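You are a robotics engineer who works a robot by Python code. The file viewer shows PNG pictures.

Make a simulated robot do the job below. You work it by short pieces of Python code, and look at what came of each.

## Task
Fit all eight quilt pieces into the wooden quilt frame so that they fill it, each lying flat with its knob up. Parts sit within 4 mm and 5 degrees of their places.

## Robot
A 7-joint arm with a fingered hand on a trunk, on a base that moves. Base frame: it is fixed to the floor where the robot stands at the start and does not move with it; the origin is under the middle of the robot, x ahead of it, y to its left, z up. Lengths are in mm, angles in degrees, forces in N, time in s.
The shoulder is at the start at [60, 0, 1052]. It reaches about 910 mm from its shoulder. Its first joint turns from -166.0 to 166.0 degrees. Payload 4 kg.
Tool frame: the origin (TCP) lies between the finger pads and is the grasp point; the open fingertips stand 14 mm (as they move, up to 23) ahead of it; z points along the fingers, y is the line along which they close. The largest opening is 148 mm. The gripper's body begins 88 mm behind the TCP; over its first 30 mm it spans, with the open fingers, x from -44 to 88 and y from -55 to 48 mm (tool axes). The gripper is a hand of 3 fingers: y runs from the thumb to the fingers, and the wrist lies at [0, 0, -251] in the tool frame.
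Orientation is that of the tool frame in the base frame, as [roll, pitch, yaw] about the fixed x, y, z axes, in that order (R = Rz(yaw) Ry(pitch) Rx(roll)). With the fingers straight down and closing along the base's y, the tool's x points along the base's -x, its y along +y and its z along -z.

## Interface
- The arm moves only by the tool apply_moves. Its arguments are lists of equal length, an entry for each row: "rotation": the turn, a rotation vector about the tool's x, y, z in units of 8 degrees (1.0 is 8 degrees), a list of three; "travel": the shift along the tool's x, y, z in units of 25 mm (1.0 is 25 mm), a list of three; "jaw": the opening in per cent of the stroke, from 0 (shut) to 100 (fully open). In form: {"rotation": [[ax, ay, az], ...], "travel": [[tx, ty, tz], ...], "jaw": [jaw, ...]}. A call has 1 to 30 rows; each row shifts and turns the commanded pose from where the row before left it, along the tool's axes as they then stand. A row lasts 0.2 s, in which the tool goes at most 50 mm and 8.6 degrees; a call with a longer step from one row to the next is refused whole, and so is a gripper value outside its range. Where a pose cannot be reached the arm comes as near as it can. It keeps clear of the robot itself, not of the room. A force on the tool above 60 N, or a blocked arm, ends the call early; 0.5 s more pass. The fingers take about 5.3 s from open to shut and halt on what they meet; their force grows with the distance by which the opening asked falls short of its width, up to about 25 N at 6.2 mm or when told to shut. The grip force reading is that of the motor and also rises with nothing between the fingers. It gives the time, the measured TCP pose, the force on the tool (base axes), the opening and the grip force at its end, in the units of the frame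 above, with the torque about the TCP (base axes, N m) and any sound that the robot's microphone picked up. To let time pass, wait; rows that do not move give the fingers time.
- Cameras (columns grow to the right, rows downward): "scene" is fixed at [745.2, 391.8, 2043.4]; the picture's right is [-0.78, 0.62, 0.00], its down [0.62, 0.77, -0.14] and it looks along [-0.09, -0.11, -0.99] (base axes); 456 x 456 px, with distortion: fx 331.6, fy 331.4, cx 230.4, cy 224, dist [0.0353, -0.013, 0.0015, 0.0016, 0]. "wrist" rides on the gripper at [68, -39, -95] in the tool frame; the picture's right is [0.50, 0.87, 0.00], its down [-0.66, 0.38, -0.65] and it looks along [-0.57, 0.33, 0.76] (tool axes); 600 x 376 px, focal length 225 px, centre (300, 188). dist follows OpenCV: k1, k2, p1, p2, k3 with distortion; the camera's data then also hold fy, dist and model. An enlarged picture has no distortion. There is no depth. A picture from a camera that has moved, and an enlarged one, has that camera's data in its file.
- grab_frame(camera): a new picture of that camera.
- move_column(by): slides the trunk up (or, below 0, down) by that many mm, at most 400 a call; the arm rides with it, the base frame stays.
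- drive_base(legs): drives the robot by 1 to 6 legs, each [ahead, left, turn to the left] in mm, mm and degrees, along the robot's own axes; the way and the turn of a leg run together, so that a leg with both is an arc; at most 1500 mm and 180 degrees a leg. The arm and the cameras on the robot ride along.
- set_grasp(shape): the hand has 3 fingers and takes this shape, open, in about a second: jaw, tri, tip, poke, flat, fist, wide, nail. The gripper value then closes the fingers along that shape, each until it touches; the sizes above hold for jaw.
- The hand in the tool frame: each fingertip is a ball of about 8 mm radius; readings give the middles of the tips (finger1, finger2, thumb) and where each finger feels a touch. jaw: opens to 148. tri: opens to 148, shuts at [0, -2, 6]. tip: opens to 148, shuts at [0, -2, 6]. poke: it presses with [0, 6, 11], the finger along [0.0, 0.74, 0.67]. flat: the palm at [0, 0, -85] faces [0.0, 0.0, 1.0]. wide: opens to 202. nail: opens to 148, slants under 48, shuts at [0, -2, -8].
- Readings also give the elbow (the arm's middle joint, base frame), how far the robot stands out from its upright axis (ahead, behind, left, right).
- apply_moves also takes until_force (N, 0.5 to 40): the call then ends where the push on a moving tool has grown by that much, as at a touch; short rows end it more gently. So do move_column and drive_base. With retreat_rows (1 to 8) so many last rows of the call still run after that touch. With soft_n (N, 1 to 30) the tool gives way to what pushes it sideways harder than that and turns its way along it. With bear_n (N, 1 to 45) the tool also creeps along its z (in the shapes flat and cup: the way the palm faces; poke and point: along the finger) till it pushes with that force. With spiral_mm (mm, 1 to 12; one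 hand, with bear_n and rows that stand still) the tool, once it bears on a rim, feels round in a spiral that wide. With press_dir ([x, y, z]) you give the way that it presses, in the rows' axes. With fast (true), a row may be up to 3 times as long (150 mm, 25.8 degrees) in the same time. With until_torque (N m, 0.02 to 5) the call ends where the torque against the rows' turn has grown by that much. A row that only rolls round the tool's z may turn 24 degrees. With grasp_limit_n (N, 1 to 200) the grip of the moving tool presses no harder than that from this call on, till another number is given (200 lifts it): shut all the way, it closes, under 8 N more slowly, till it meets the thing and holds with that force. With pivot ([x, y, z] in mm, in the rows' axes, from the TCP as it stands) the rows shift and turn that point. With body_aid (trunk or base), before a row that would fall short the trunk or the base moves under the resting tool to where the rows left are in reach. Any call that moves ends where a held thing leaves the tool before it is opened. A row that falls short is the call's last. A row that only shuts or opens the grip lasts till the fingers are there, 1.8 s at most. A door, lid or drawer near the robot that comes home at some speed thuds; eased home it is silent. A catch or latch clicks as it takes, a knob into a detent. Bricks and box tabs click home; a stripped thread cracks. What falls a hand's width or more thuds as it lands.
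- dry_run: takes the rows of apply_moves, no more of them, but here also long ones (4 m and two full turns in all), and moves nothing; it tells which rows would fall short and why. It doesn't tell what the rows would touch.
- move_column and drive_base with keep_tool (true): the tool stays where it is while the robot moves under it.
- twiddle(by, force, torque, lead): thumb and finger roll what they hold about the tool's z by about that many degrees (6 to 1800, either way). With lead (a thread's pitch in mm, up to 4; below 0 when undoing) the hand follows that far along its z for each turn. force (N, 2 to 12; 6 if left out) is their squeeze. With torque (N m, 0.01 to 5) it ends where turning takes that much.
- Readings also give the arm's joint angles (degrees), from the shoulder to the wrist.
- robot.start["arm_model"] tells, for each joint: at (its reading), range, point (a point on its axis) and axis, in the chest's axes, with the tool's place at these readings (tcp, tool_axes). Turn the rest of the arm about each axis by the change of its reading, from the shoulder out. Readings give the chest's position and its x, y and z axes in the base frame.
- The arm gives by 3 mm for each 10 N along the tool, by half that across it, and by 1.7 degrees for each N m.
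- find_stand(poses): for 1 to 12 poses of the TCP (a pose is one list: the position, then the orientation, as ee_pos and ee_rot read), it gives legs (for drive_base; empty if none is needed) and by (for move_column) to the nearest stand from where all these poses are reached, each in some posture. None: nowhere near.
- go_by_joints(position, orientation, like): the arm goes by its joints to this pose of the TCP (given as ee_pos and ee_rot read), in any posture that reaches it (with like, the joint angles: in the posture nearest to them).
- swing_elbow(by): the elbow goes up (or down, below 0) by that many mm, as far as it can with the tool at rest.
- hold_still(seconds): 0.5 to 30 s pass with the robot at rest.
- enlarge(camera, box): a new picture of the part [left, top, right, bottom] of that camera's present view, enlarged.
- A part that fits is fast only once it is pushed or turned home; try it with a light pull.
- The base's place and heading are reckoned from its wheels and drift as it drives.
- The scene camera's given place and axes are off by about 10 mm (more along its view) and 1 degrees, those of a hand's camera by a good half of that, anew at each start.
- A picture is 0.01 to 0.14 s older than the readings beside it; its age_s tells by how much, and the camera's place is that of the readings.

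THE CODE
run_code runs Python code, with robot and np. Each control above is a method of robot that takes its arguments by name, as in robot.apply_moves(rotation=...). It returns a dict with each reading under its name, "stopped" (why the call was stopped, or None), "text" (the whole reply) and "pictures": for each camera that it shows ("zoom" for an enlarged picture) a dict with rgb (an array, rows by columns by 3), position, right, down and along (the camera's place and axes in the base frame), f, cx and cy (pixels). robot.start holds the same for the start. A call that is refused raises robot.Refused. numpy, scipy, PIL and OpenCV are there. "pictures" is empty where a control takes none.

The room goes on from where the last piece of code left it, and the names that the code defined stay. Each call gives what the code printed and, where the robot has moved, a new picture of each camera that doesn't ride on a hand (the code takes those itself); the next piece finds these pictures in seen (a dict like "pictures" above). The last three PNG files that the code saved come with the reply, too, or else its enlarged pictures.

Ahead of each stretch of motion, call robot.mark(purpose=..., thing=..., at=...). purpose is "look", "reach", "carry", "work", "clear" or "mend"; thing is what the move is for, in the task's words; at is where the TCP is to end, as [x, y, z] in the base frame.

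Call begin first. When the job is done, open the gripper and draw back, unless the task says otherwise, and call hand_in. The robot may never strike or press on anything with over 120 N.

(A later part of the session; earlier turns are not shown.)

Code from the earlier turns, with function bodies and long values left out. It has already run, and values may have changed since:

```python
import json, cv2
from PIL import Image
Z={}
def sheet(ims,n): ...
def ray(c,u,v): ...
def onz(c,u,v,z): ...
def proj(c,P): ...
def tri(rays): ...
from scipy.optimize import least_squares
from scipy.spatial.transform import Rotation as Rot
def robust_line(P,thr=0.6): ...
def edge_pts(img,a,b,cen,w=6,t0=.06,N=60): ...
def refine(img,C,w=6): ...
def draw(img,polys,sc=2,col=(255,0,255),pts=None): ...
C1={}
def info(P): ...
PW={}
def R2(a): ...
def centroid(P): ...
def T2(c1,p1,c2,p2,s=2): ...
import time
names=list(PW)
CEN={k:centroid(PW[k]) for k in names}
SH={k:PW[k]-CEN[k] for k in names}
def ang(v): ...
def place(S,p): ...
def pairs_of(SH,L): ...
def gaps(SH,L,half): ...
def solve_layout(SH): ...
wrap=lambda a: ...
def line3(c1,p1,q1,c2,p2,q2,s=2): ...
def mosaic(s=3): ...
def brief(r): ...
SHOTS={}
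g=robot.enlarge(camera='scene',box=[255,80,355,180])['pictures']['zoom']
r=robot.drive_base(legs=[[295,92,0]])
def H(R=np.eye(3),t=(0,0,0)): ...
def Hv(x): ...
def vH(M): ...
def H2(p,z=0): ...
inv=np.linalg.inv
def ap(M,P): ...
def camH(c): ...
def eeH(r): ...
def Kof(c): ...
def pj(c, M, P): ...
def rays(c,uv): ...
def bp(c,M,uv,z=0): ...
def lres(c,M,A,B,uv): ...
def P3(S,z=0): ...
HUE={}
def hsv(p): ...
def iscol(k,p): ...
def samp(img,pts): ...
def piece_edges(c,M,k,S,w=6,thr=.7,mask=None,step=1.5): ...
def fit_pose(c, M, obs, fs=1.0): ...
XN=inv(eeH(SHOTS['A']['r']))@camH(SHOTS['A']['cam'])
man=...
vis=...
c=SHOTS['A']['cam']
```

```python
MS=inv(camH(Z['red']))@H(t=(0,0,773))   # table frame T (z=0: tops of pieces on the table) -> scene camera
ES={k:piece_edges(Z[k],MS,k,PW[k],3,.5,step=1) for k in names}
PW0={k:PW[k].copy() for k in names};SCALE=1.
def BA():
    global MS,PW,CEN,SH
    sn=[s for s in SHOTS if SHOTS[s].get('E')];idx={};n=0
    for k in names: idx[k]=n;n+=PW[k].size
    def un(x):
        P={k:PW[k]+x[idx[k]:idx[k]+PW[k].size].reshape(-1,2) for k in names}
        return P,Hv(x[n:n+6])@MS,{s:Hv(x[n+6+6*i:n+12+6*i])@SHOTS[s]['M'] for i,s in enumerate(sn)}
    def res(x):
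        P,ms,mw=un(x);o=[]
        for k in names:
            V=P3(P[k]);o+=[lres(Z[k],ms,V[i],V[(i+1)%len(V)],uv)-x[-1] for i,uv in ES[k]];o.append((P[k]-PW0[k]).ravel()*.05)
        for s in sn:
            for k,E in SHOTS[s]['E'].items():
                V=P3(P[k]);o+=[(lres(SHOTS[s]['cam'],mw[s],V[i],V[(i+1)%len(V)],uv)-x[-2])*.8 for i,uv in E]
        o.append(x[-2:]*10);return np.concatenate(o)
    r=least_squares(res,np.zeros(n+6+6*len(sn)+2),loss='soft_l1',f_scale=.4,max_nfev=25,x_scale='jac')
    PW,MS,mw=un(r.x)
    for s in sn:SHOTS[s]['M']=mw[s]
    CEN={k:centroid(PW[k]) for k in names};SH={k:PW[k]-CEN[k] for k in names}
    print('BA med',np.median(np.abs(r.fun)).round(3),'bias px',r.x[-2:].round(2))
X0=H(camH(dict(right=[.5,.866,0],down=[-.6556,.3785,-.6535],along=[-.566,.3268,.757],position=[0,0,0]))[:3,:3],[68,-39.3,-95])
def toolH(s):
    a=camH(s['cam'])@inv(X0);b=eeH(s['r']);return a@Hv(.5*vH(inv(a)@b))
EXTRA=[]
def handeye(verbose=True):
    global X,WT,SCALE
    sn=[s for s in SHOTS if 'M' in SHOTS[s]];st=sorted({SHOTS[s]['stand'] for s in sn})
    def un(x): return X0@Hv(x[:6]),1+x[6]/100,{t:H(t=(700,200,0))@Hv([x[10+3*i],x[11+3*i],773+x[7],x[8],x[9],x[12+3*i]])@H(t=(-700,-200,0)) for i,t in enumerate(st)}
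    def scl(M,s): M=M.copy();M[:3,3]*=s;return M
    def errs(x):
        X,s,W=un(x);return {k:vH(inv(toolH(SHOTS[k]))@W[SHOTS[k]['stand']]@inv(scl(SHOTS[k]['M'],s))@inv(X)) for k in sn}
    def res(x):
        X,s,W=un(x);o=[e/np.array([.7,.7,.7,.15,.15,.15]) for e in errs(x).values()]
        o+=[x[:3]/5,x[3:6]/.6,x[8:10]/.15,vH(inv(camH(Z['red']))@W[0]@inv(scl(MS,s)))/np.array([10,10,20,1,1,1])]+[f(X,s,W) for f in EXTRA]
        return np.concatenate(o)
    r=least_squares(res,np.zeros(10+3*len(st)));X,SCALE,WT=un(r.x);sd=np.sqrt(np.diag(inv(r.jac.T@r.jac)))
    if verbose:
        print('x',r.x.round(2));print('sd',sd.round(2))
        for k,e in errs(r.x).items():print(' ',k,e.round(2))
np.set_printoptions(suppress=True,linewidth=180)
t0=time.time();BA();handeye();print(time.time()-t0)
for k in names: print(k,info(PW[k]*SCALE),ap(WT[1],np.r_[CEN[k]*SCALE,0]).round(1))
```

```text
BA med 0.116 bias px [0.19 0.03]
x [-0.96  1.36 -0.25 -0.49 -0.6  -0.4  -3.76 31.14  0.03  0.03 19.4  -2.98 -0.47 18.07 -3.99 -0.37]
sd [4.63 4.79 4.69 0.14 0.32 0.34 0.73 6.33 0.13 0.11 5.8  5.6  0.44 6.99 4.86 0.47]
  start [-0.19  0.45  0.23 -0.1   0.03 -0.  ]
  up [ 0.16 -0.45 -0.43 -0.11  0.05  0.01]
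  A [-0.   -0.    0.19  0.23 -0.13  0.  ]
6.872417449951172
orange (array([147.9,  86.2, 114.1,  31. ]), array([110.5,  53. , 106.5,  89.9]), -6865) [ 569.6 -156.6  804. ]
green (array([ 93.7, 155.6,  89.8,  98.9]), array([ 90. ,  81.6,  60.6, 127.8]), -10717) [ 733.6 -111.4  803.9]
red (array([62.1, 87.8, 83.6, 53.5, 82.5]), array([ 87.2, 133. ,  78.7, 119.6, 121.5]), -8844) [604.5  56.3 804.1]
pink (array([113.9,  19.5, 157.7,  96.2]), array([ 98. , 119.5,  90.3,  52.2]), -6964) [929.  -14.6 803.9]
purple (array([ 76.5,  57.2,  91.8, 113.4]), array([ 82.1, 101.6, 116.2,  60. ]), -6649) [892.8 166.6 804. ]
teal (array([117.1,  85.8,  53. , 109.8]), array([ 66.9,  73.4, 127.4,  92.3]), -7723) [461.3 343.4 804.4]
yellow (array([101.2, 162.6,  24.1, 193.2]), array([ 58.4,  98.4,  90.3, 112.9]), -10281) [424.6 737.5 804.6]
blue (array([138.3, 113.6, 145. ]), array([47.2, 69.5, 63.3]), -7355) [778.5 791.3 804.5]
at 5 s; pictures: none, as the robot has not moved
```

```python
def Rdown(yaw): return Rot.from_euler('xyz',[180,0,yaw],degrees=True).as_matrix()
def yawof(M): return np.degrees(np.arctan2(M[1,0],M[0,0]))
def plan(M0,pts,dyaw=0,Rend=None,jaw=0,vmax=42,amax=14,rad=40,nmin=2,turn=(0,1),wmax=8.0):
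    """smooth path from pose M0 through pts (corners rounded), turning by dyaw about the vertical"""
    P=[M0[:3,3]]+[np.array(p,float) for p in pts];D=[P[0]]
    for i in range(1,len(P)-1):
        a_,b_=P[i-1]-P[i],P[i+1]-P[i];la,lb=np.linalg.norm(a_),np.linalg.norm(b_)
        ra=min(rad,la*(.6 if i==1 else .5));rb=min(rad,lb*(.6 if i==len(P)-2 else .5))
        for t in np.linspace(0,1,15):D.append(P[i]+(1-t)**2*a_/la*ra+t*t*b_/lb*rb)
    D.append(P[-1]);D=np.array(D);s=np.r_[0,np.cumsum(np.linalg.norm(np.diff(D,axis=0),axis=1)+1e-9)];L=s[-1]
    g=np.linspace(0,L,600);ds=g[1];u=np.clip((g/L-turn[0])/(turn[1]-turn[0]),0,1)
    wv=np.clip(np.minimum(u,1-u)/.08,0,1) if turn!=(0,1) else np.ones(600);fr=np.r_[0,np.cumsum((wv[1:]+wv[:-1])/2)];fr/=fr[-1]
    v=np.minimum(vmax,wmax/np.maximum(np.abs(np.gradient(fr*dyaw,ds)),1e-9));v[0]=v[-1]=0
    for i in range(1,600):v[i]=min(v[i],np.sqrt(v[i-1]**2+2*amax*ds))
    for i in range(598,-1,-1):v[i]=min(v[i],np.sqrt(v[i+1]**2+2*amax*ds))
    t=np.r_[0,np.cumsum(2*ds/(v[1:]+v[:-1]))];n=max(nmin,int(np.ceil(t[-1])));sk=np.interp(np.linspace(0,t[-1],n+1),t,g)[1:]
    Rz=lambda a:Rot.from_euler('z',a,degrees=True).as_matrix()
    if Rend is None:Rend=Rdown(yawof(M0)+dyaw)
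    rest=Rot.from_matrix((Rz(dyaw)@M0[:3,:3]).T@Rend).as_rotvec()
    return [H(Rz(dyaw*np.interp(x,g,fr))@M0[:3,:3]@Rot.from_rotvec(rest*np.interp(x,g,fr)).as_matrix(),[np.interp(x,s,D[:,j]) for j in range(3)]) for x in sk]
def rows(M0,Ms,jaw):
    ro=[];tr=[]
    for M in Ms:
        x=vH(inv(M0)@M);ro.append((x[3:]/8).tolist());tr.append((x[:3]/25).tolist());M0=M
    return dict(rotation=ro,travel=tr,jaw=[float(j) for j in (jaw if np.ndim(jaw) else [jaw]*len(Ms))])
LOG=[]
def run(Ms,jaw,**kw):
    global CMD,r
    assert len(Ms)<=30,len(Ms)
    r=robot.apply_moves(**rows(CMD,Ms,jaw),**kw);CMD=Ms[-1];LOG.append((CMD,{k:v for k,v in r.items() if k!='pictures'}));brief(r)
    print('meas-cmd',(eeH(r)[:3,3]-CMD[:3,3]).round(2),vH(eeH(r)@inv(CMD))[3:].round(2))
    return r
def dry(Ms,jaw=30): print(len(Ms),robot.dry_run(**rows(CMD,Ms,jaw))['text'])
CMD=toolH(SHOTS['A'])
Ms=plan(CMD,[[571,-156,950],[571,-156,880]],0,nmin=19,rad=80);dry(Ms,34)
robot.mark(purpose='reach',thing='orange quilt piece',at=[571,-156,880])
run(Ms,34);print(r['text'])
SHOTS['orange_h']=dict(cam=mosaic(4),r=r,stand=1)
Image.fromarray(SHOTS['orange_h']['cam']['rgb']).resize((1500,940),Image.LANCZOS).save('a.png')
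```

```text
19 every row is in reach
fingertips at the last pose, as now bent (base frame): [[499.0, -116.0, 875.0], [641.0, -114.0, 875.0], [571.0, -238.0, 875.0]]
{'stopped': None, 'time_s': 8.7, 'ee_pos': [571.2, -156.1, 879.9], 'ee_rot': [180.0, 0.0, -179.4], 'wrist_force': [0.6, 0.2, -0.2], 'opening': 51.1, 'gripper_force': 0.1, 'fingertips': [[28.9, 17.2, 5.2], [-28.6, 17.4, 6.1], [-0.5, -32.5, 5.5]], 'joint angles': [39.0, 29.9, -10.0, 132.0, 15.3, 19.1, -152.2], 'trunk travel left (down, up)': [-586.0, 4.0], 'robot x, y, heading': [288.9, 90.7, 0.5]}
meas-cmd [ 0.2 -0.1 -0.1] [-0.    0.    0.05]
time_s: 8.7
ee_pos: [571.2, -156.1, 879.9]
ee_rot: [180.0, 0.0, -179.4]
wrist_force: [0.6, 0.2, -0.2]
ft_torque: [0.01, -0.02, 0.04]
opening: 51.1
gripper_force: 0.1
shape: jaw
fingertips: [[28.9, 17.2, 5.2], [-28.6, 17.4, 6.1], [-0.5, -32.5, 5.5]]
joint angles: [39.0, 29.9, -10.0, 132.0, 15.3, 19.1, -152.2]
elbow: [494.8, -36.8, 1424.1]
joints allow a turn about the tool's z of: [360.0, -100.0]
trunk travel left (down, up): [-586.0, 4.0]
robot x, y, heading: [288.9, 90.7, 0.5]
stands out: [350.0, 326.0, 335.0, 322.0]
chest position: [284.5, 89.0, 1151.0]
chest axes: [[1.0, 0.0091, -0.0002], [-0.0091, 1.0, 0.0001], [0.0002, -0.0001, 1.0]]
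at 9 s; pictures: scene, a.png
```

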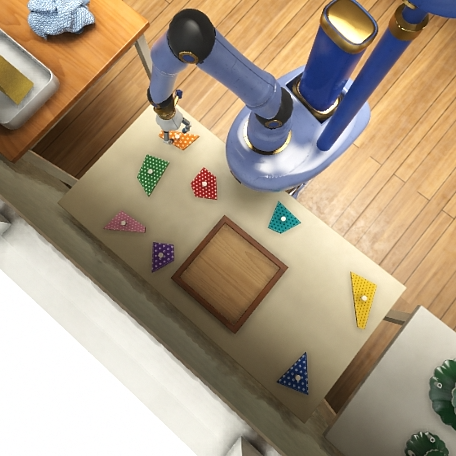

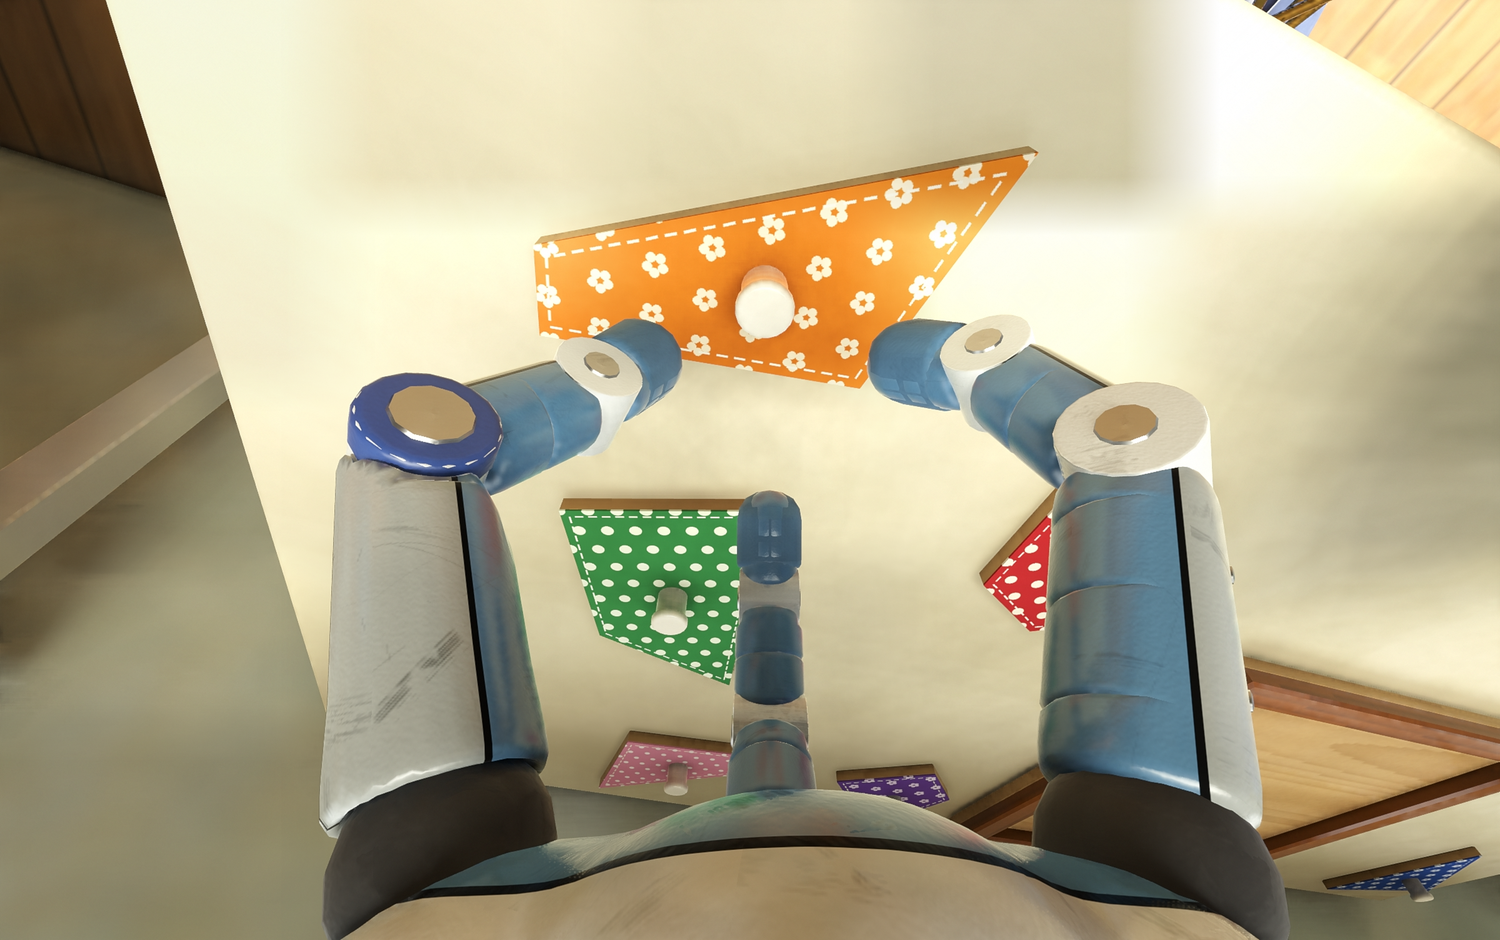

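```python
def scl(M,s): M=M.copy();M[:3,3]*=s;return M
def predM(s): return scl(inv(toolH(s)@X)@WT[s['stand']],1/SCALE)
def obs_of(E,P): return [(P3(P[k])[i],P3(P[k])[(i+1)%len(P[k])],uv) for k in E for i,uv in E[k]]
def init_man(c,M,mm,P,sc_=1.6):
    O=[];U=[]
    for k,ps in mm.items():
        ps=np.array(ps)*sc_;q=pj(c,M,P3(P[k]))
        for p in ps: O.append(P3(P[k])[np.argmin(np.linalg.norm(q-p,axis=1))]);U.append(p)
    x=least_squares(lambda x:np.r_[(pj(c,Hv(x)@M,np.array(O))-U).ravel(),x[3:]*2],np.zeros(6));return Hv(x.x)@M
s=SHOTS['orange_h'];c=s['cam'];M=predM(s)
M=init_man(c,M,{'orange':[(534,245),(1038,153),(860,388),(540,335)],'green':[(560,510),(599,635)],'red':[(983,583)],'pink':[(600,786)]},PW)
for w in (8,4,3):
    E={k:piece_edges(c,M,k,PW[k],w) for k in ['orange','green','red','pink','purple']};M,er=fit_pose(c,M,obs_of(E,PW))
s.update(M=M,E=E);print(er,{k:[(i,len(u)) for i,u in E[k]] for k in E})
BA();handeye()
for k in names: print(k,info(PW[k]*SCALE),ap(WT[1],np.r_[CEN[k]*SCALE,0]).round(1))
def circ3(cn,rad,n=60): 
    t=np.linspace(0,2*np.pi,n);return np.array(cn)+rad*np.c_[np.cos(t),np.sin(t),0*t]
def sph(c,Xm,p,rad):
    q=ap(inv(Xm),p);d_=q/np.linalg.norm(q);a_=np.cross(d_,[0,1,0]);a_/=np.linalg.norm(a_);b_=np.cross(d_,a_);t=np.linspace(0,2*np.pi,60)
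    return pj(c,np.eye(4),q+rad*(np.outer(np.cos(t),a_)+np.outer(np.sin(t),b_)))
M=s['M']
im=draw(c['rgb'],[pj(c,M,P3(PW[k])) for k in E]+[sph(c,X,p,8) for p in s['r']['fingertips']]+[pj(c,M,circ3([*CEN[k],h/SCALE],9/SCALE)) for k in ('orange','green') for h in (0,22)],1)
Image.fromarray(im[200:1150,800:1750]).resize((1425,1425),Image.BICUBIC).save('a.png')
s=SHOTS['A'];c=s['cam'];Image.fromarray(draw(c['rgb'],[sph(c,X,p,8) for p in s['r']['fingertips']],1)[250:1100,450:2050]).save('b.png')
```

```text
0.15426150939927613 {'orange': [(0, 83), (1, 37), (2, 37), (3, 15)], 'green': [(0, 30), (1, 17), (2, 46), (3, 50)], 'red': [(3, 21), (4, 30)], 'pink': [(0, 46), (3, 54)], 'purple': [(0, 31), (1, 24), (2, 8), (3, 11)]}
BA med 0.111 bias px [ 0.14 -0.01]
x [-0.84  0.64 -0.68 -0.47 -0.59 -0.32 -3.22 28.33  0.08  0.07 17.24 -2.26 -0.52 14.24 -3.33 -0.43]
sd [4.56 4.7  4.65 0.12 0.29 0.27 0.25 4.99 0.11 0.1  5.06 5.32 0.38 5.05 4.67 0.38]
  start [-0.14  0.48  0.61 -0.1   0.03 -0.  ]
  up [ 0.13 -0.5  -0.59 -0.11  0.05  0.  ]
  A [ 0.05  0.18  0.18  0.23 -0.14  0.01]
  orange_h [-0.05 -0.18 -0.21  0.01  0.01 -0.  ]
orange (array([148.7,  86.6, 114.6,  31.1]), array([110.4,  53. , 106.5,  90. ]), -6928) [ 568.5 -156.6  801. ]
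green (array([ 94.1, 156.4,  90.2,  99.4]), array([ 90. ,  81.6,  60.6, 127.8]), -10821) [ 733.5 -111.4  800.9]
red (array([62.4, 88.3, 84.1, 53.8, 83. ]), array([ 87.2, 133. ,  78.7, 119.5, 121.5]), -8933) [603.8  57.4 801.3]
pink (array([114.5,  19.6, 158.5,  96.7]), array([ 98. , 119.5,  90.3,  52.2]), -7030) [930.1 -14.2 800.8]
purple (array([ 77. ,  57.5,  92.2, 113.9]), array([ 82.1, 101.4, 116.4,  60.1]), -6719) [893.8 167.9 801.1]
teal (array([117.7,  86.2,  53.2, 110.4]), array([ 66.9,  73.4, 127.4,  92.3]), -7802) [460.1 346.3 801.9]
yellow (array([101.7, 163.5,  24.2, 194.2]), array([ 58.4,  98.4,  90.3, 112.9]), -10391) [423.6 742.6 802.4]
blue (array([139. , 114.2, 145.7]), array([47.2, 69.5, 63.3]), -7432) [779.7 796.3 802.1]
at 9 s; pictures: a.png, b.png
```

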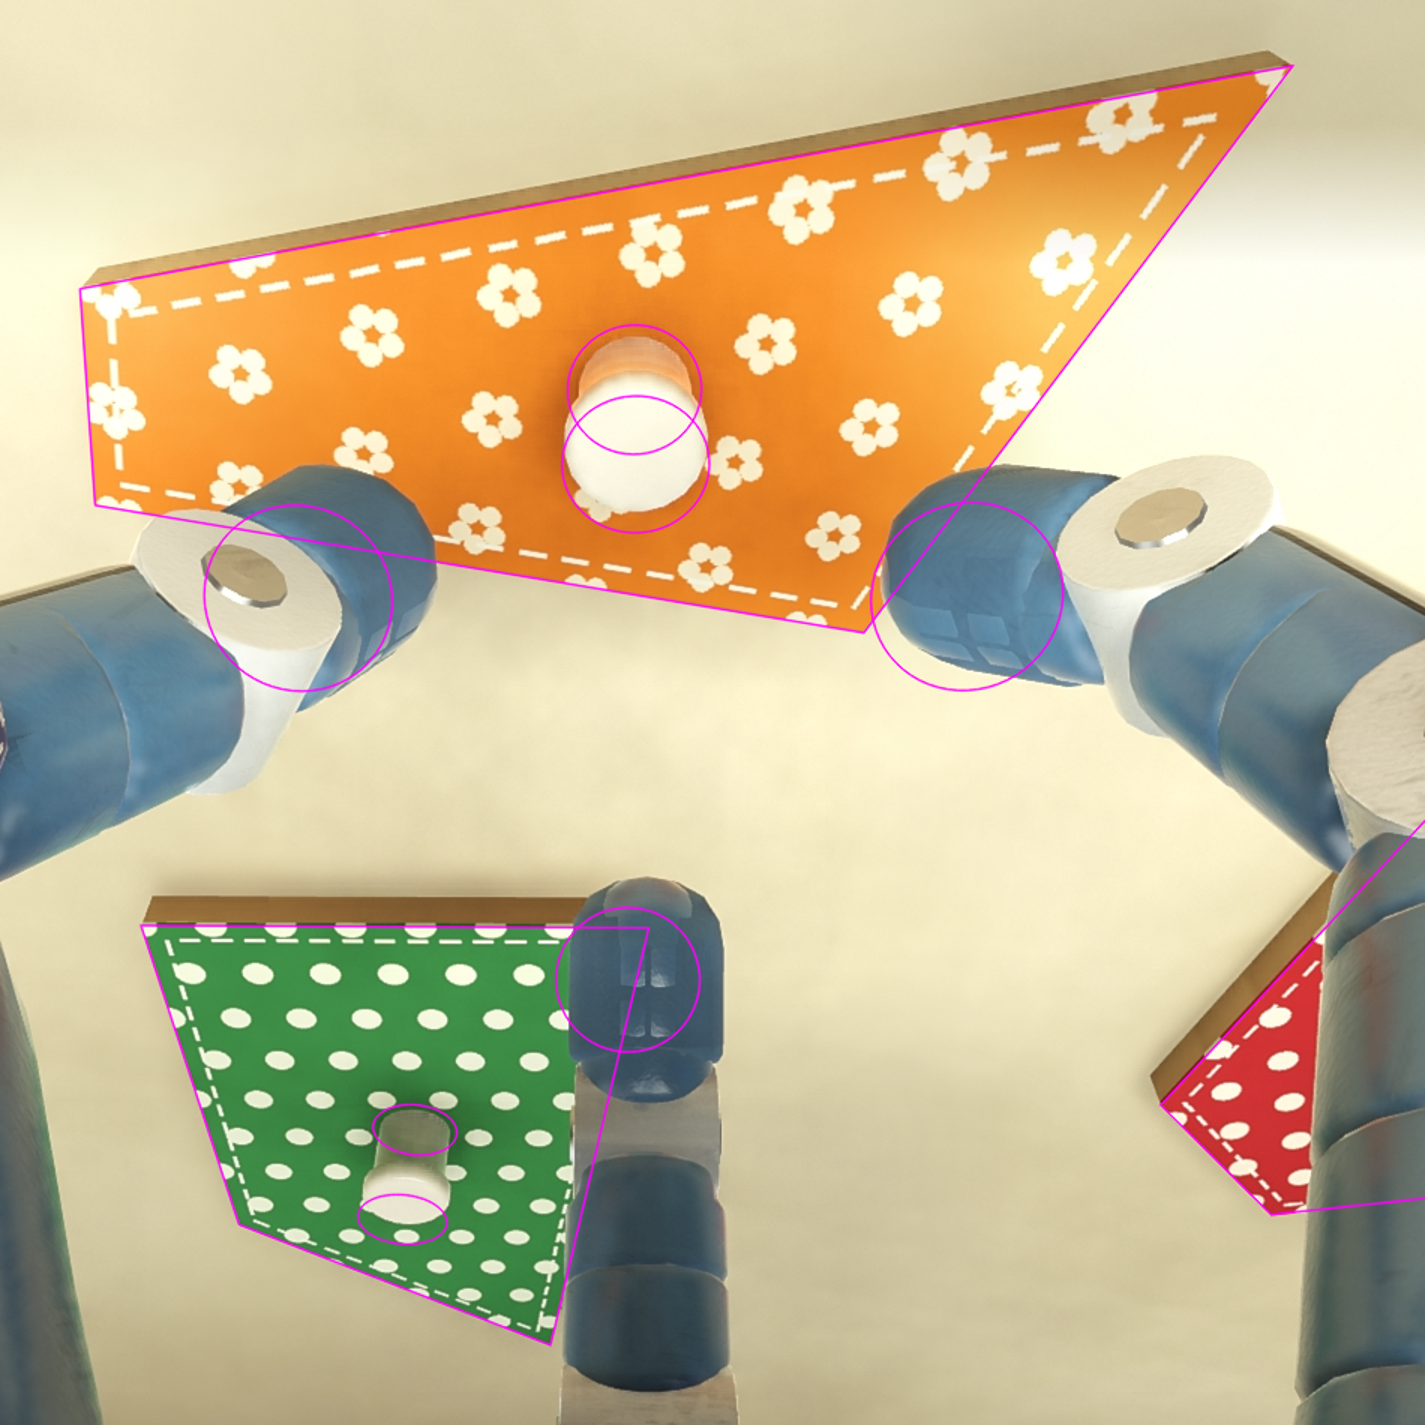

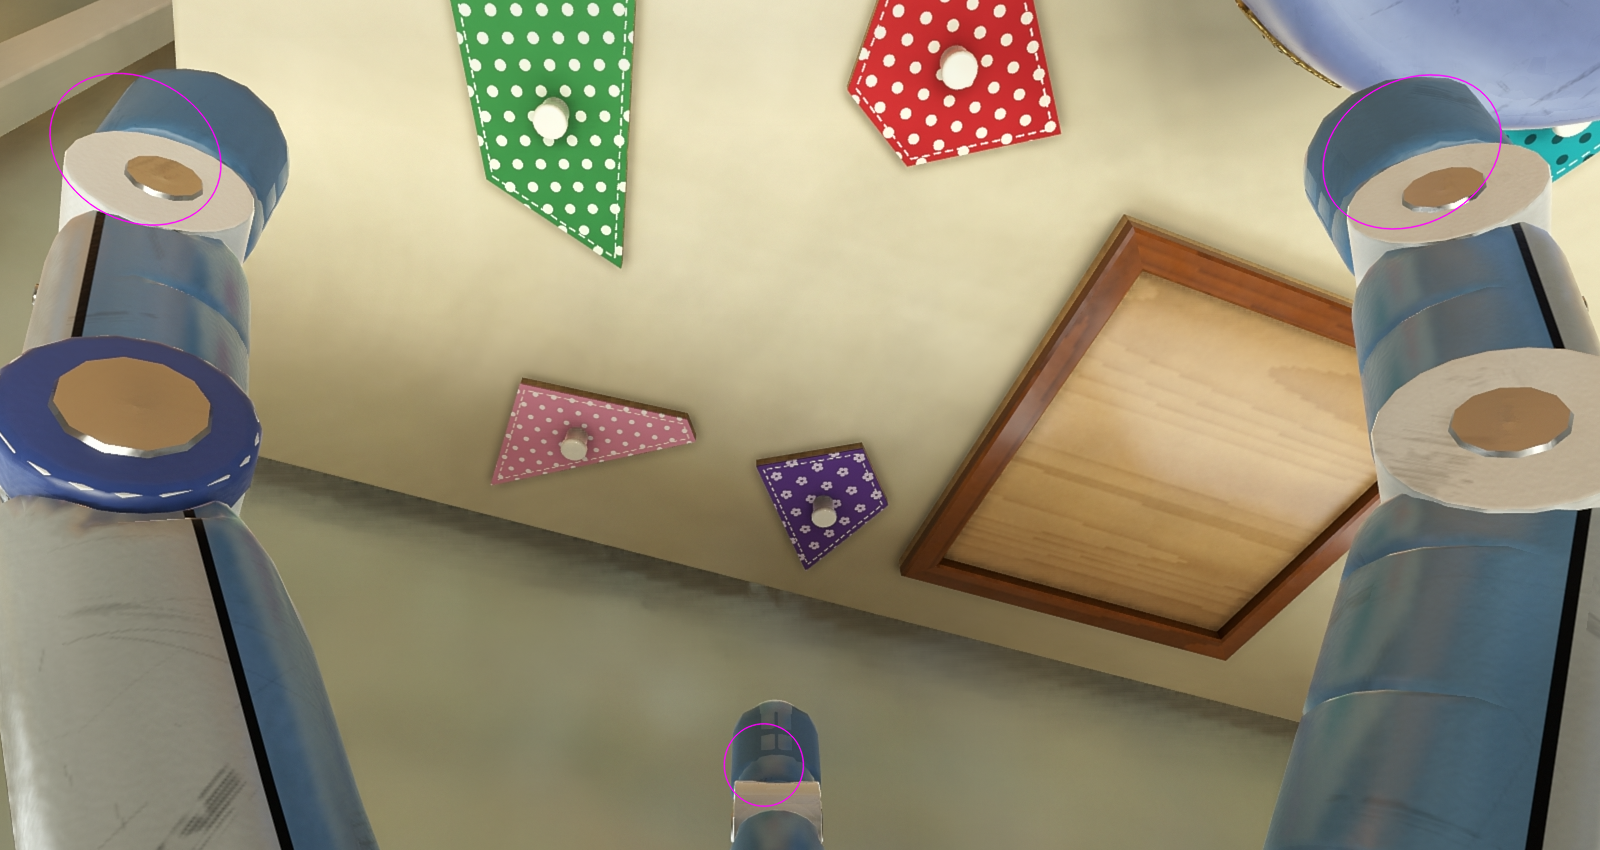

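```python
TIPOBS=[]
def addtips(s,uvs):
    c=s['cam'];tp=np.array(s['r']['fingertips']);q=pj(c,inv(X),tp)
    for uv in uvs: TIPOBS.append((c,tp[np.argmin(np.linalg.norm(q-uv,axis=1))],np.array(uv,float)))
addtips(SHOTS['A'],np.array([(198,145),(1398,153),(776,742)])+[450,250])
addtips(SHOTS['orange_h'],np.array([(342,560),(976,562),(647,951)])/1.5+[800,200])
EXTRA[:]=[lambda X,s,W:np.concatenate([(pj(c,inv(X),p)[0]-uv)/5 for c,p,uv in TIPOBS])]
handeye();print((EXTRA[0](X,1,0)*5).round(1));print(X.round(3))
for k in names: print(k,ap(WT[1],np.r_[CEN[k]*SCALE,0]).round(1))
s=SHOTS['orange_h'];c=s['cam'];M=s['M']
print('knob base in tool',ap(X@scl(M,SCALE),np.r_[CEN['orange']*SCALE,0]))
zz=robot.enlarge(camera='wrist',box=[218,195,318,258])['pictures']['zoom']
z2=robot.enlarge(camera='wrist',box=[256,90,356,153])['pictures']['zoom']
ims=[]
for z_,k in((zz,'green'),(z2,'orange')):
    ims.append(draw(z_['rgb'],[pj(z_,M,P3(PW[k],-8/SCALE))]+[pj(z_,M,circ3([*CEN[k],h/SCALE],rr/SCALE)) for h,rr in ((0,7.5),(18,8))],2))
Image.fromarray(np.vstack(ims)).save('a.png')
im=draw(c['rgb'],[sph(c,X,p,8) for p in s['r']['fingertips']],1)
Image.fromarray(im[400:1000,800:1750]).save('b.png')
```

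```text
x [-3.79  3.89 -6.55 -0.45 -0.5  -0.45 -3.23 34.75  0.06  0.08 16.42 -4.39 -0.37 13.61 -6.16 -0.28]
sd [0.57 0.41 0.55 0.11 0.2  0.17 0.25 1.28 0.11 0.09 1.83 2.07 0.25 1.91 1.01 0.25]
  start [-0.15  0.48  0.58 -0.11  0.03 -0.  ]
  up [ 0.13 -0.48 -0.62 -0.12  0.06  0.  ]
  A [ 0.15  0.26  0.24  0.22 -0.14  0.02]
  orange_h [-0.15 -0.26 -0.2   0.    0.02  0.  ]
[-2.2 -3.9 -2.3 -6.  -0.6 -1.5  1.7  8.7  1.9  7.3  1.9 -4. ]
[[   0.5     -0.647   -0.575   67.262]
 [   0.866    0.383    0.322  -43.251]
 [   0.012   -0.659    0.752 -102.497]
 [   0.       0.       0.       1.   ]]
orange [ 568.8 -159.9  807.6]
green [ 733.7 -114.2  807.4]
red [603.6  54.3 807.8]
pink [930.  -16.5 807.2]
purple [893.2 165.6 807.5]
teal [459.  342.8 808.3]
yellow [421.5 739.  808.7]
blue [777.4 793.7 808.3]
knob base in tool [ 2.97204538 -3.14360802 72.81781085]
at 9 s; pictures: a.png, b.png
```

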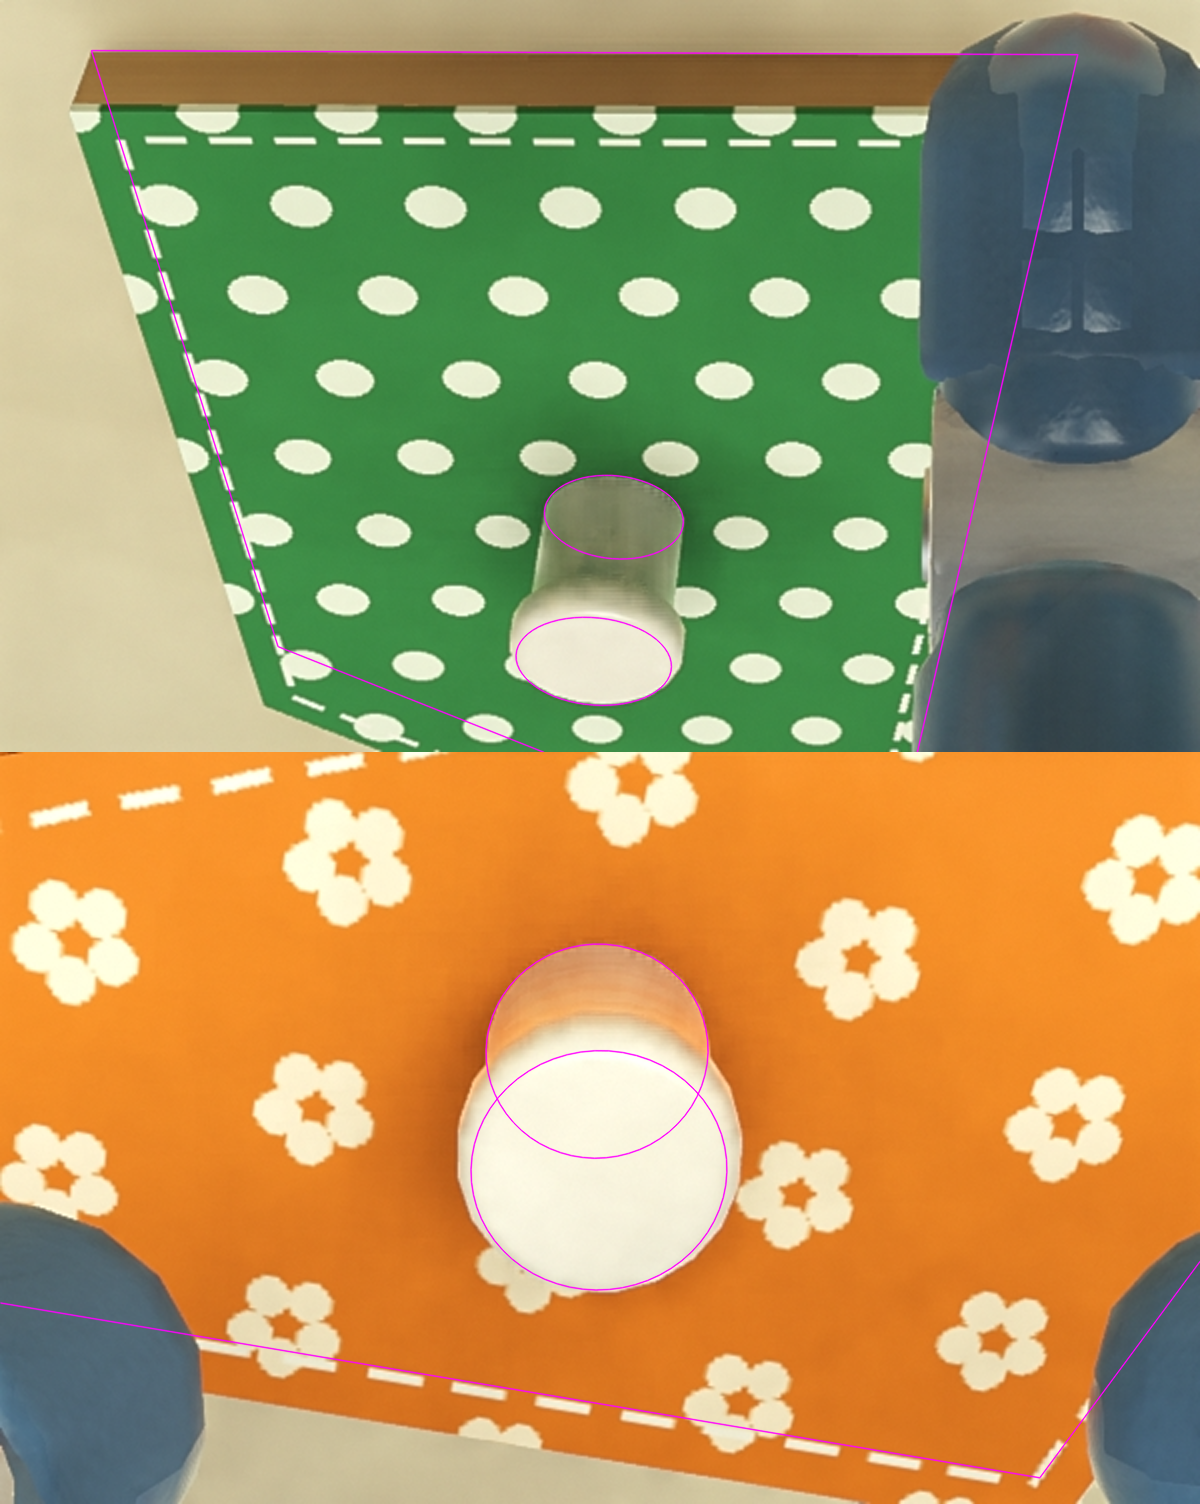

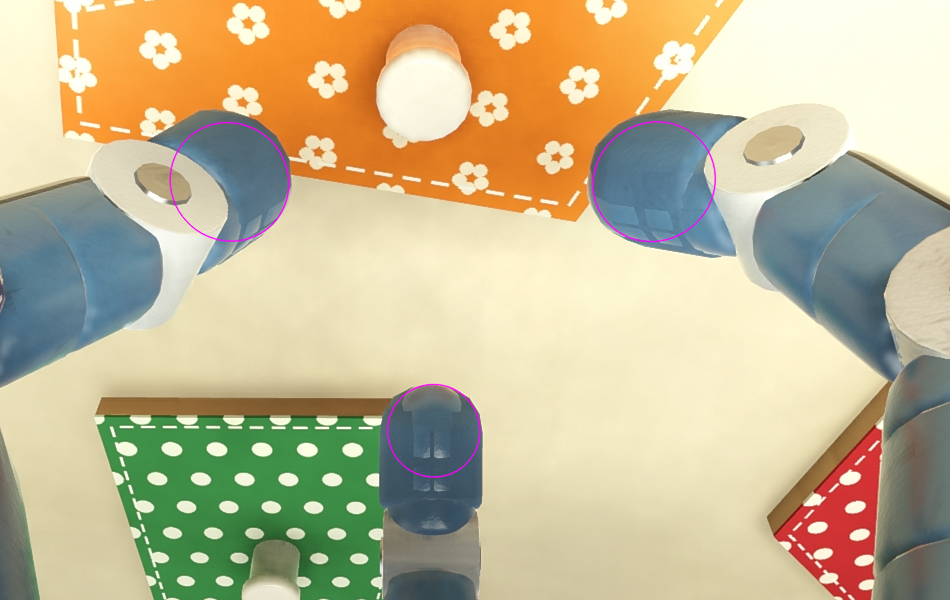

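```python
kb=ap(X@scl(SHOTS['orange_h']['M'],SCALE),np.r_[CEN['orange']*SCALE,0]);p=ap(CMD,kb);print(p)
robot.mark(purpose='reach',thing='orange quilt piece',at=[p[0],p[1],822])
Ms=plan(CMD,[[p[0],p[1],850],[p[0],p[1],821.5]],0,vmax=5,amax=1.2,rad=15)
run(Ms,22,until_force=3);print(r['text'])
SHOTS['orange_g']=dict(cam=mosaic(4),r=r,stand=1)
Image.fromarray(SHOTS['orange_g']['cam']['rgb']).resize((1500,940),Image.LANCZOS).save('a.png')
```

```text
[ 568.05838183 -159.17209831  807.18218915]
{'stopped': "stopped in row 16: the force on the tool changed by as much as was asked; the commanded pose now lies on the row's line, as far along as the tool got", 'time_s': 12.9, 'ee_pos': [567.9, -160.1, 823.6], 'ee_rot': [180.0, 0.0, -179.4], 'wrist_force': [0.3, -1.3, 1.4], 'opening': 31.8, 'gripper_force': 0.2, 'fingertips': [[21.0, 11.4, 5.7], [-20.7, 11.8, 5.2], [0.2, -23.8, 5.8]], 'joint angles': [45.7, 39.8, -3.6, 130.5, 13.2, 10.0, -151.5], 'trunk travel left (down, up)': [-587.0, 3.0], 'robot x, y, heading': [288.9, 90.7, 0.5]}
meas-cmd [-0.16 -0.93  2.1 ] [-0.   -0.    0.05]
time_s: 12.9
ee_pos: [567.9, -160.1, 823.6]
ee_rot: [180.0, 0.0, -179.4]
wrist_force: [0.3, -1.3, 1.4]
ft_torque: [-0.04, 0.02, 0.0]
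opening: 31.8
gripper_force: 0.2
shape: jaw
fingertips: [[21.0, 11.4, 5.7], [-20.7, 11.8, 5.2], [0.2, -23.8, 5.8]]
touch: [[19.7, 11.4, 15.4], [-20.5, 11.2, 14.9], [1.0, -25.9, 15.3]]
joint angles: [45.7, 39.8, -3.6, 130.5, 13.2, 10.0, -151.5]
elbow: [515.9, -84.9, 1387.0]
joints allow a turn about the tool's z of: [360.0, -100.0]
trunk travel left (down, up): [-587.0, 3.0]
robot x, y, heading: [288.9, 90.7, 0.5]
stands out: [340.0, 326.0, 335.0, 318.0]
chest position: [285.0, 91.1, 1151.8]
chest axes: [[1.0, 0.0091, 0.0], [-0.0091, 1.0, 0.0], [0.0, 0.0, 1.0]]
stopped in row 16: the force on the tool changed by as much as was asked; the commanded pose now lies on the row's line, as far along as the tool got
at 13 s; pictures: scene, a.png
```

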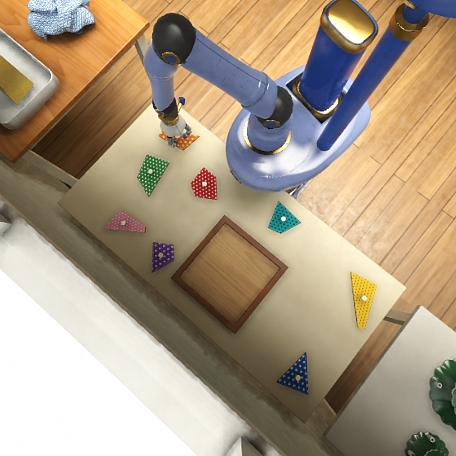

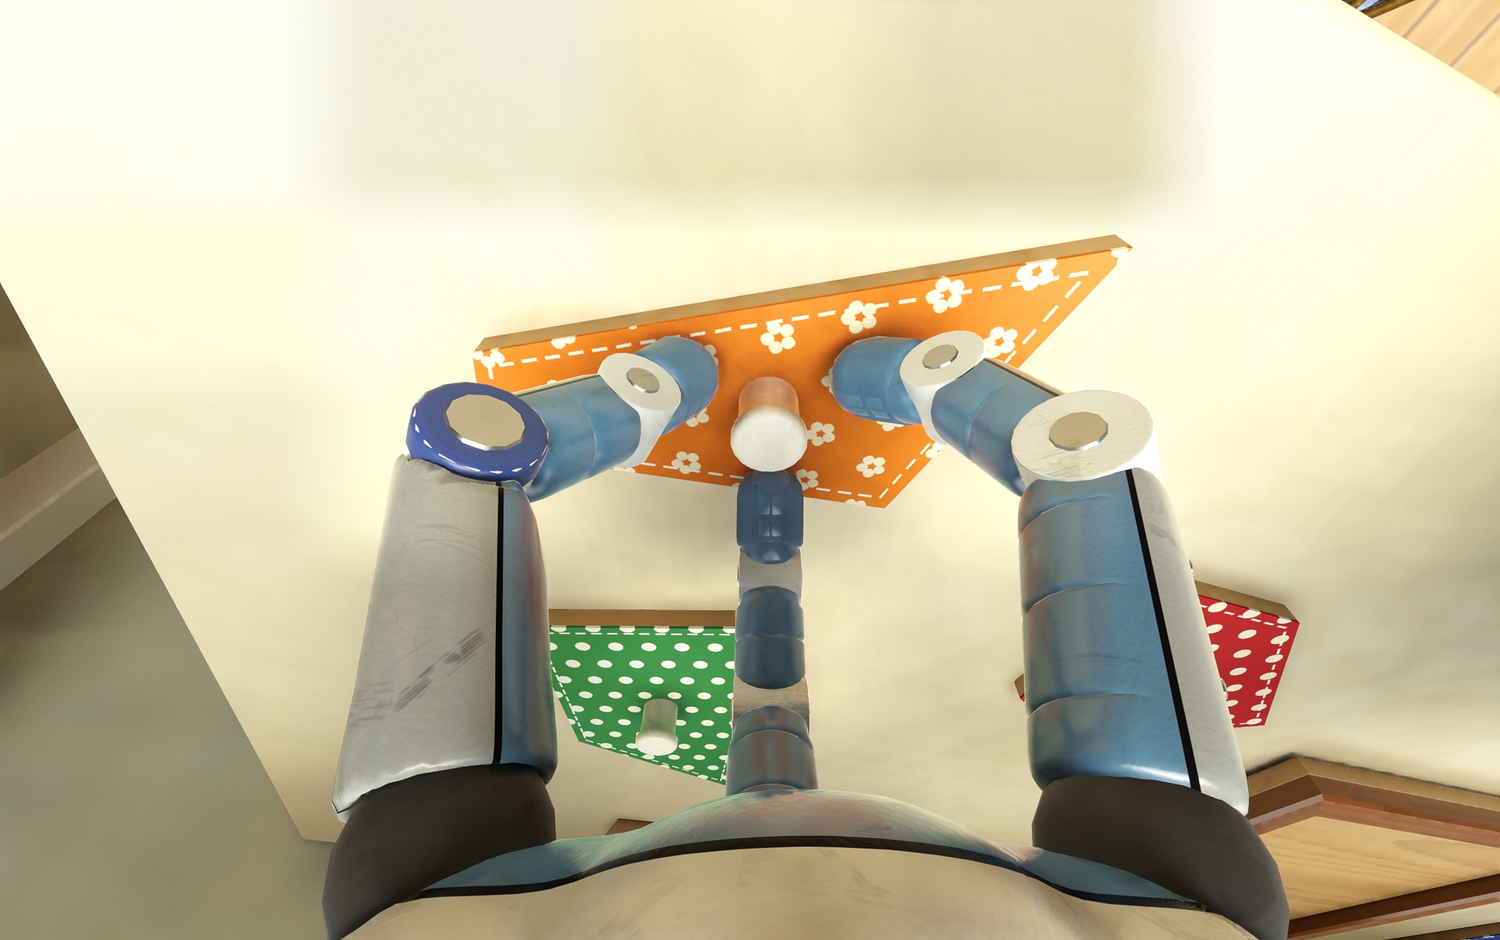

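```python
def fit_shot(name,ks,ws=(12,6,3,3),M=None,mask=None):
    s=SHOTS[name];c=s['cam'];M=predM(s) if M is None else M
    for w in ws:
        E={k:piece_edges(c,M,k,PW[k],w,mask=mask) for k in ks};M,er=fit_pose(c,M,obs_of(E,PW))
    s.update(M=M,E=E);print(name,round(er,3),{k:[(i,len(u)) for i,u in E[k]] for k in E});return M
def knob_tool(name,k): return ap(X@scl(SHOTS[name]['M'],SCALE),np.r_[CEN[k]*SCALE,0])
fit_shot('orange_g',['orange','green','red'])
EXTRA.append(lambda X,s,W:np.array([(ap(X@scl(SHOTS['orange_g']['M'],s),np.r_[CEN['orange']*s,0])[2]-15.2)/.4]))
handeye();print(knob_tool('orange_g','orange'),toolH(SHOTS['orange_g'])[:3,3])
```

```text
orange_g 0.113 {'orange': [(0, 70), (1, 33), (2, 30)], 'green': [(0, 25), (2, 46), (3, 27)], 'red': [(0, 18), (1, 59), (2, 7)]}
x [-4.02  4.26 -7.57 -0.48 -0.43 -0.44 -3.32 36.37  0.13  0.09 16.08 -4.08 -0.33 13.77 -5.77 -0.23]
sd [0.56 0.36 0.4  0.11 0.2  0.17 0.18 0.84 0.1  0.09 1.79 2.   0.25 1.68 0.85 0.24]
  start [-0.14  0.54  0.76 -0.12  0.03 -0.  ]
  up [ 0.12 -0.54 -0.34 -0.13  0.05  0.  ]
  A [-0.04  0.38  0.43  0.21 -0.14  0.01]
  orange_h [-0.42  0.34 -0.19 -0.01  0.01 -0.  ]
  orange_g [ 0.46 -0.72 -0.67  0.04  0.03 -0.  ]
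[-1.46123346  0.10283744 15.79077558] [ 567.68384404 -158.83694521  823.90405887]
at 13 s; pictures: none, as the robot has not moved
```

```python
CMD=CMD.copy();CMD[2,3]=823.6
M1=CMD@H(t=(-1.2,0,-1.2))
run([M1,M1],[20,0],grasp_limit_n=12);print(r.get('touch'))
SHOTS['orange_c']=dict(cam=mosaic(4),r=r,stand=1)
s=SHOTS['orange_c'];c=s['cam']
def fit_held(c,k,M,ws=(12,6,3,3),mask=None):
    for w in ws:
        E={k:piece_edges(c,M,k,SH[k],w,mask=mask,step=1)};M,er=fit_pose(c,M,obs_of(E,SH))
    print(k,round(er,3),[(i,len(u)) for i,u in E[k]]);return M
Mp=fit_held(c,'orange',predM(s)@H(t=(*CEN['orange'],0)))
G=X@scl(Mp,SCALE);print(G[:3,3].round(2),np.degrees(G[:2,2]).round(2))
Image.fromarray(c['rgb']).resize((1500,940),Image.LANCZOS).save('a.png')
```

```text
{'stopped': None, 'time_s': 14.3, 'ee_pos': [567.3, -158.9, 825.3], 'ee_rot': [180.0, 0.0, -179.4], 'wrist_force': [-0.9, -0.4, 0.5], 'opening': 19.7, 'gripper_force': 11.9, 'fingertips': [[10.4, 6.5, 2.1], [-10.1, 5.4, 3.1], [-0.7, -13.9, 4.3]], 'joint angles': [45.4, 39.7, -3.7, 130.4, 13.2, 10.3, -151.3], 'trunk travel left (down, up)': [-587.0, 3.0], 'robot x, y, heading': [288.9, 90.7, 0.5]}
meas-cmd [-1.96  0.26  0.5 ] [-0.   -0.    0.05]
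[[5.9, 2.5, 2.6], [-6.0, 3.0, 2.8], [0.1, -8.4, 2.9]]
orange 0.065 [(0, 93), (1, 51), (2, 47)]
[-0.8  -0.2  13.37] [ 0.27 -1.63]
at 14 s; pictures: scene, a.png
```

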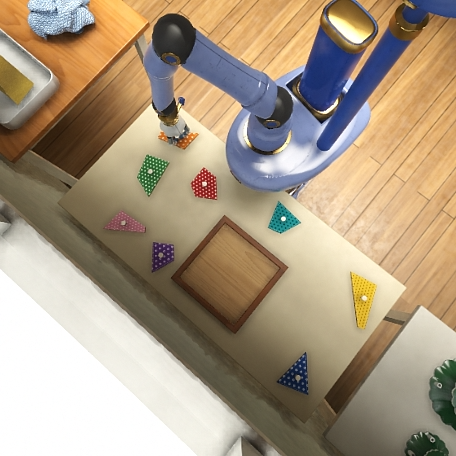

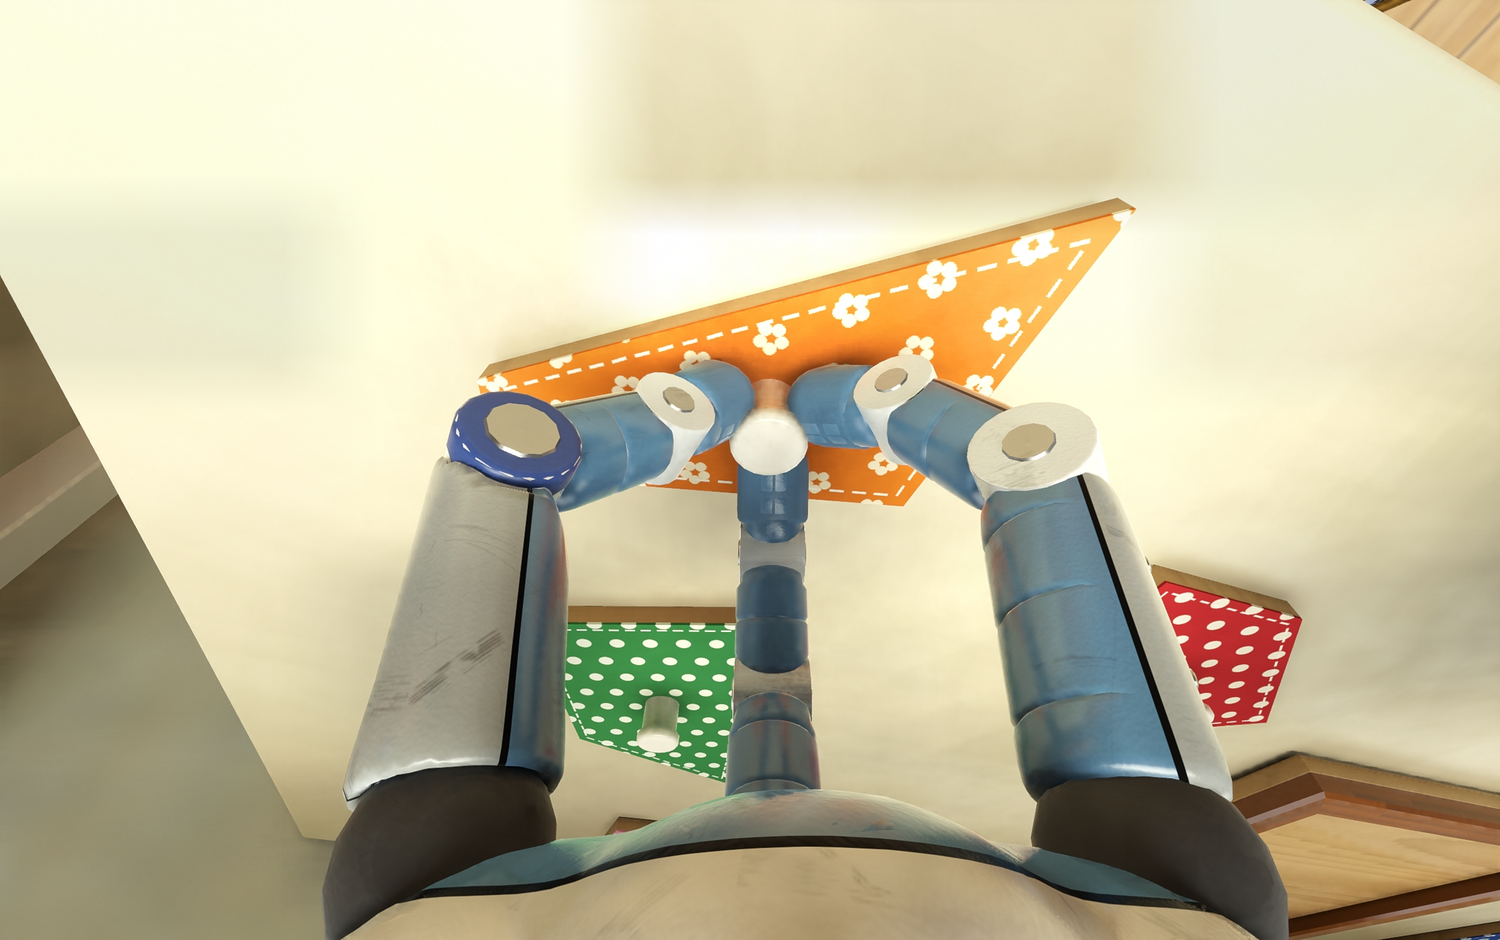

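```python
Ma=SHOTS['orange_g']['M']
def fit_tr(c,M,obs):
    f=lambda x:np.concatenate([lres(c,M@H(t=x),A,B,uv) for A,B,uv in obs]);r_=least_squares(f,np.zeros(3),loss='soft_l1',f_scale=.5);return M@H(t=r_.x),np.median(np.abs(r_.fun))
for nm in ('orange_g','orange_c'):
    c=SHOTS[nm]['cam'];M=Ma
    for w in (10,4,3):
        E={k:piece_edges(c,M,k,PW[k],w) for k in ['green','red']};M,er=fit_tr(c,M,obs_of(E,PW))
    print(nm,er,(WT[1]@inv(scl(M,SCALE))@inv(X))[:3,3].round(2),(camH(c)@inv(X0))[:3,3].round(2),SHOTS[nm]['r']['ee_pos'],SHOTS[nm]['r']['chest position'])
print('piece in T',vH(inv(M)@Mp).round(2),CEN['orange'])
# frame corner features: triangulate the near right corner and others
def triT(obs):
    rs=[]
    for c,M,uv in obs:
        Mi=inv(M);d_=Mi[:3,:3]@rays(c,uv)[0];rs.append((Mi[:3,3],d_/np.linalg.norm(d_)))
    return tri(rs)
z1=robot.enlarge(camera='wrist',box=[490,290,590,353])['pictures']['zoom'];Mz1=M
c=SHOTS['A']['cam']['rgb']
Image.fromarray(np.vstack([cv2.resize(z1['rgb'],None,fx=2,fy=2,interpolation=cv2.INTER_CUBIC),np.hstack([cv2.resize(c[y:y+100,x:x+100],None,fx=4,fy=4,interpolation=cv2.INTER_CUBIC) for x,y in ((1535,450),(1340,760),(1620,830))])])).save('a.png')
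```

```text
orange_g 0.09108234000480706 [ 567.18 -159.65  824.58] [ 567.47 -157.57  824.21] [567.9, -160.1, 823.6] [285.0, 91.1, 1151.8]
orange_c 0.11724401891933586 [ 568.61 -159.52  825.24] [ 568.33 -159.73  824.77] [567.3, -158.9, 825.3] [285.0, 91.1, 1151.8]
piece in T [ 576.16 -159.8     3.2     1.51   -0.4     6.1 ] [ 575.41182589 -159.53735725]
at 14 s; pictures: a.png
```

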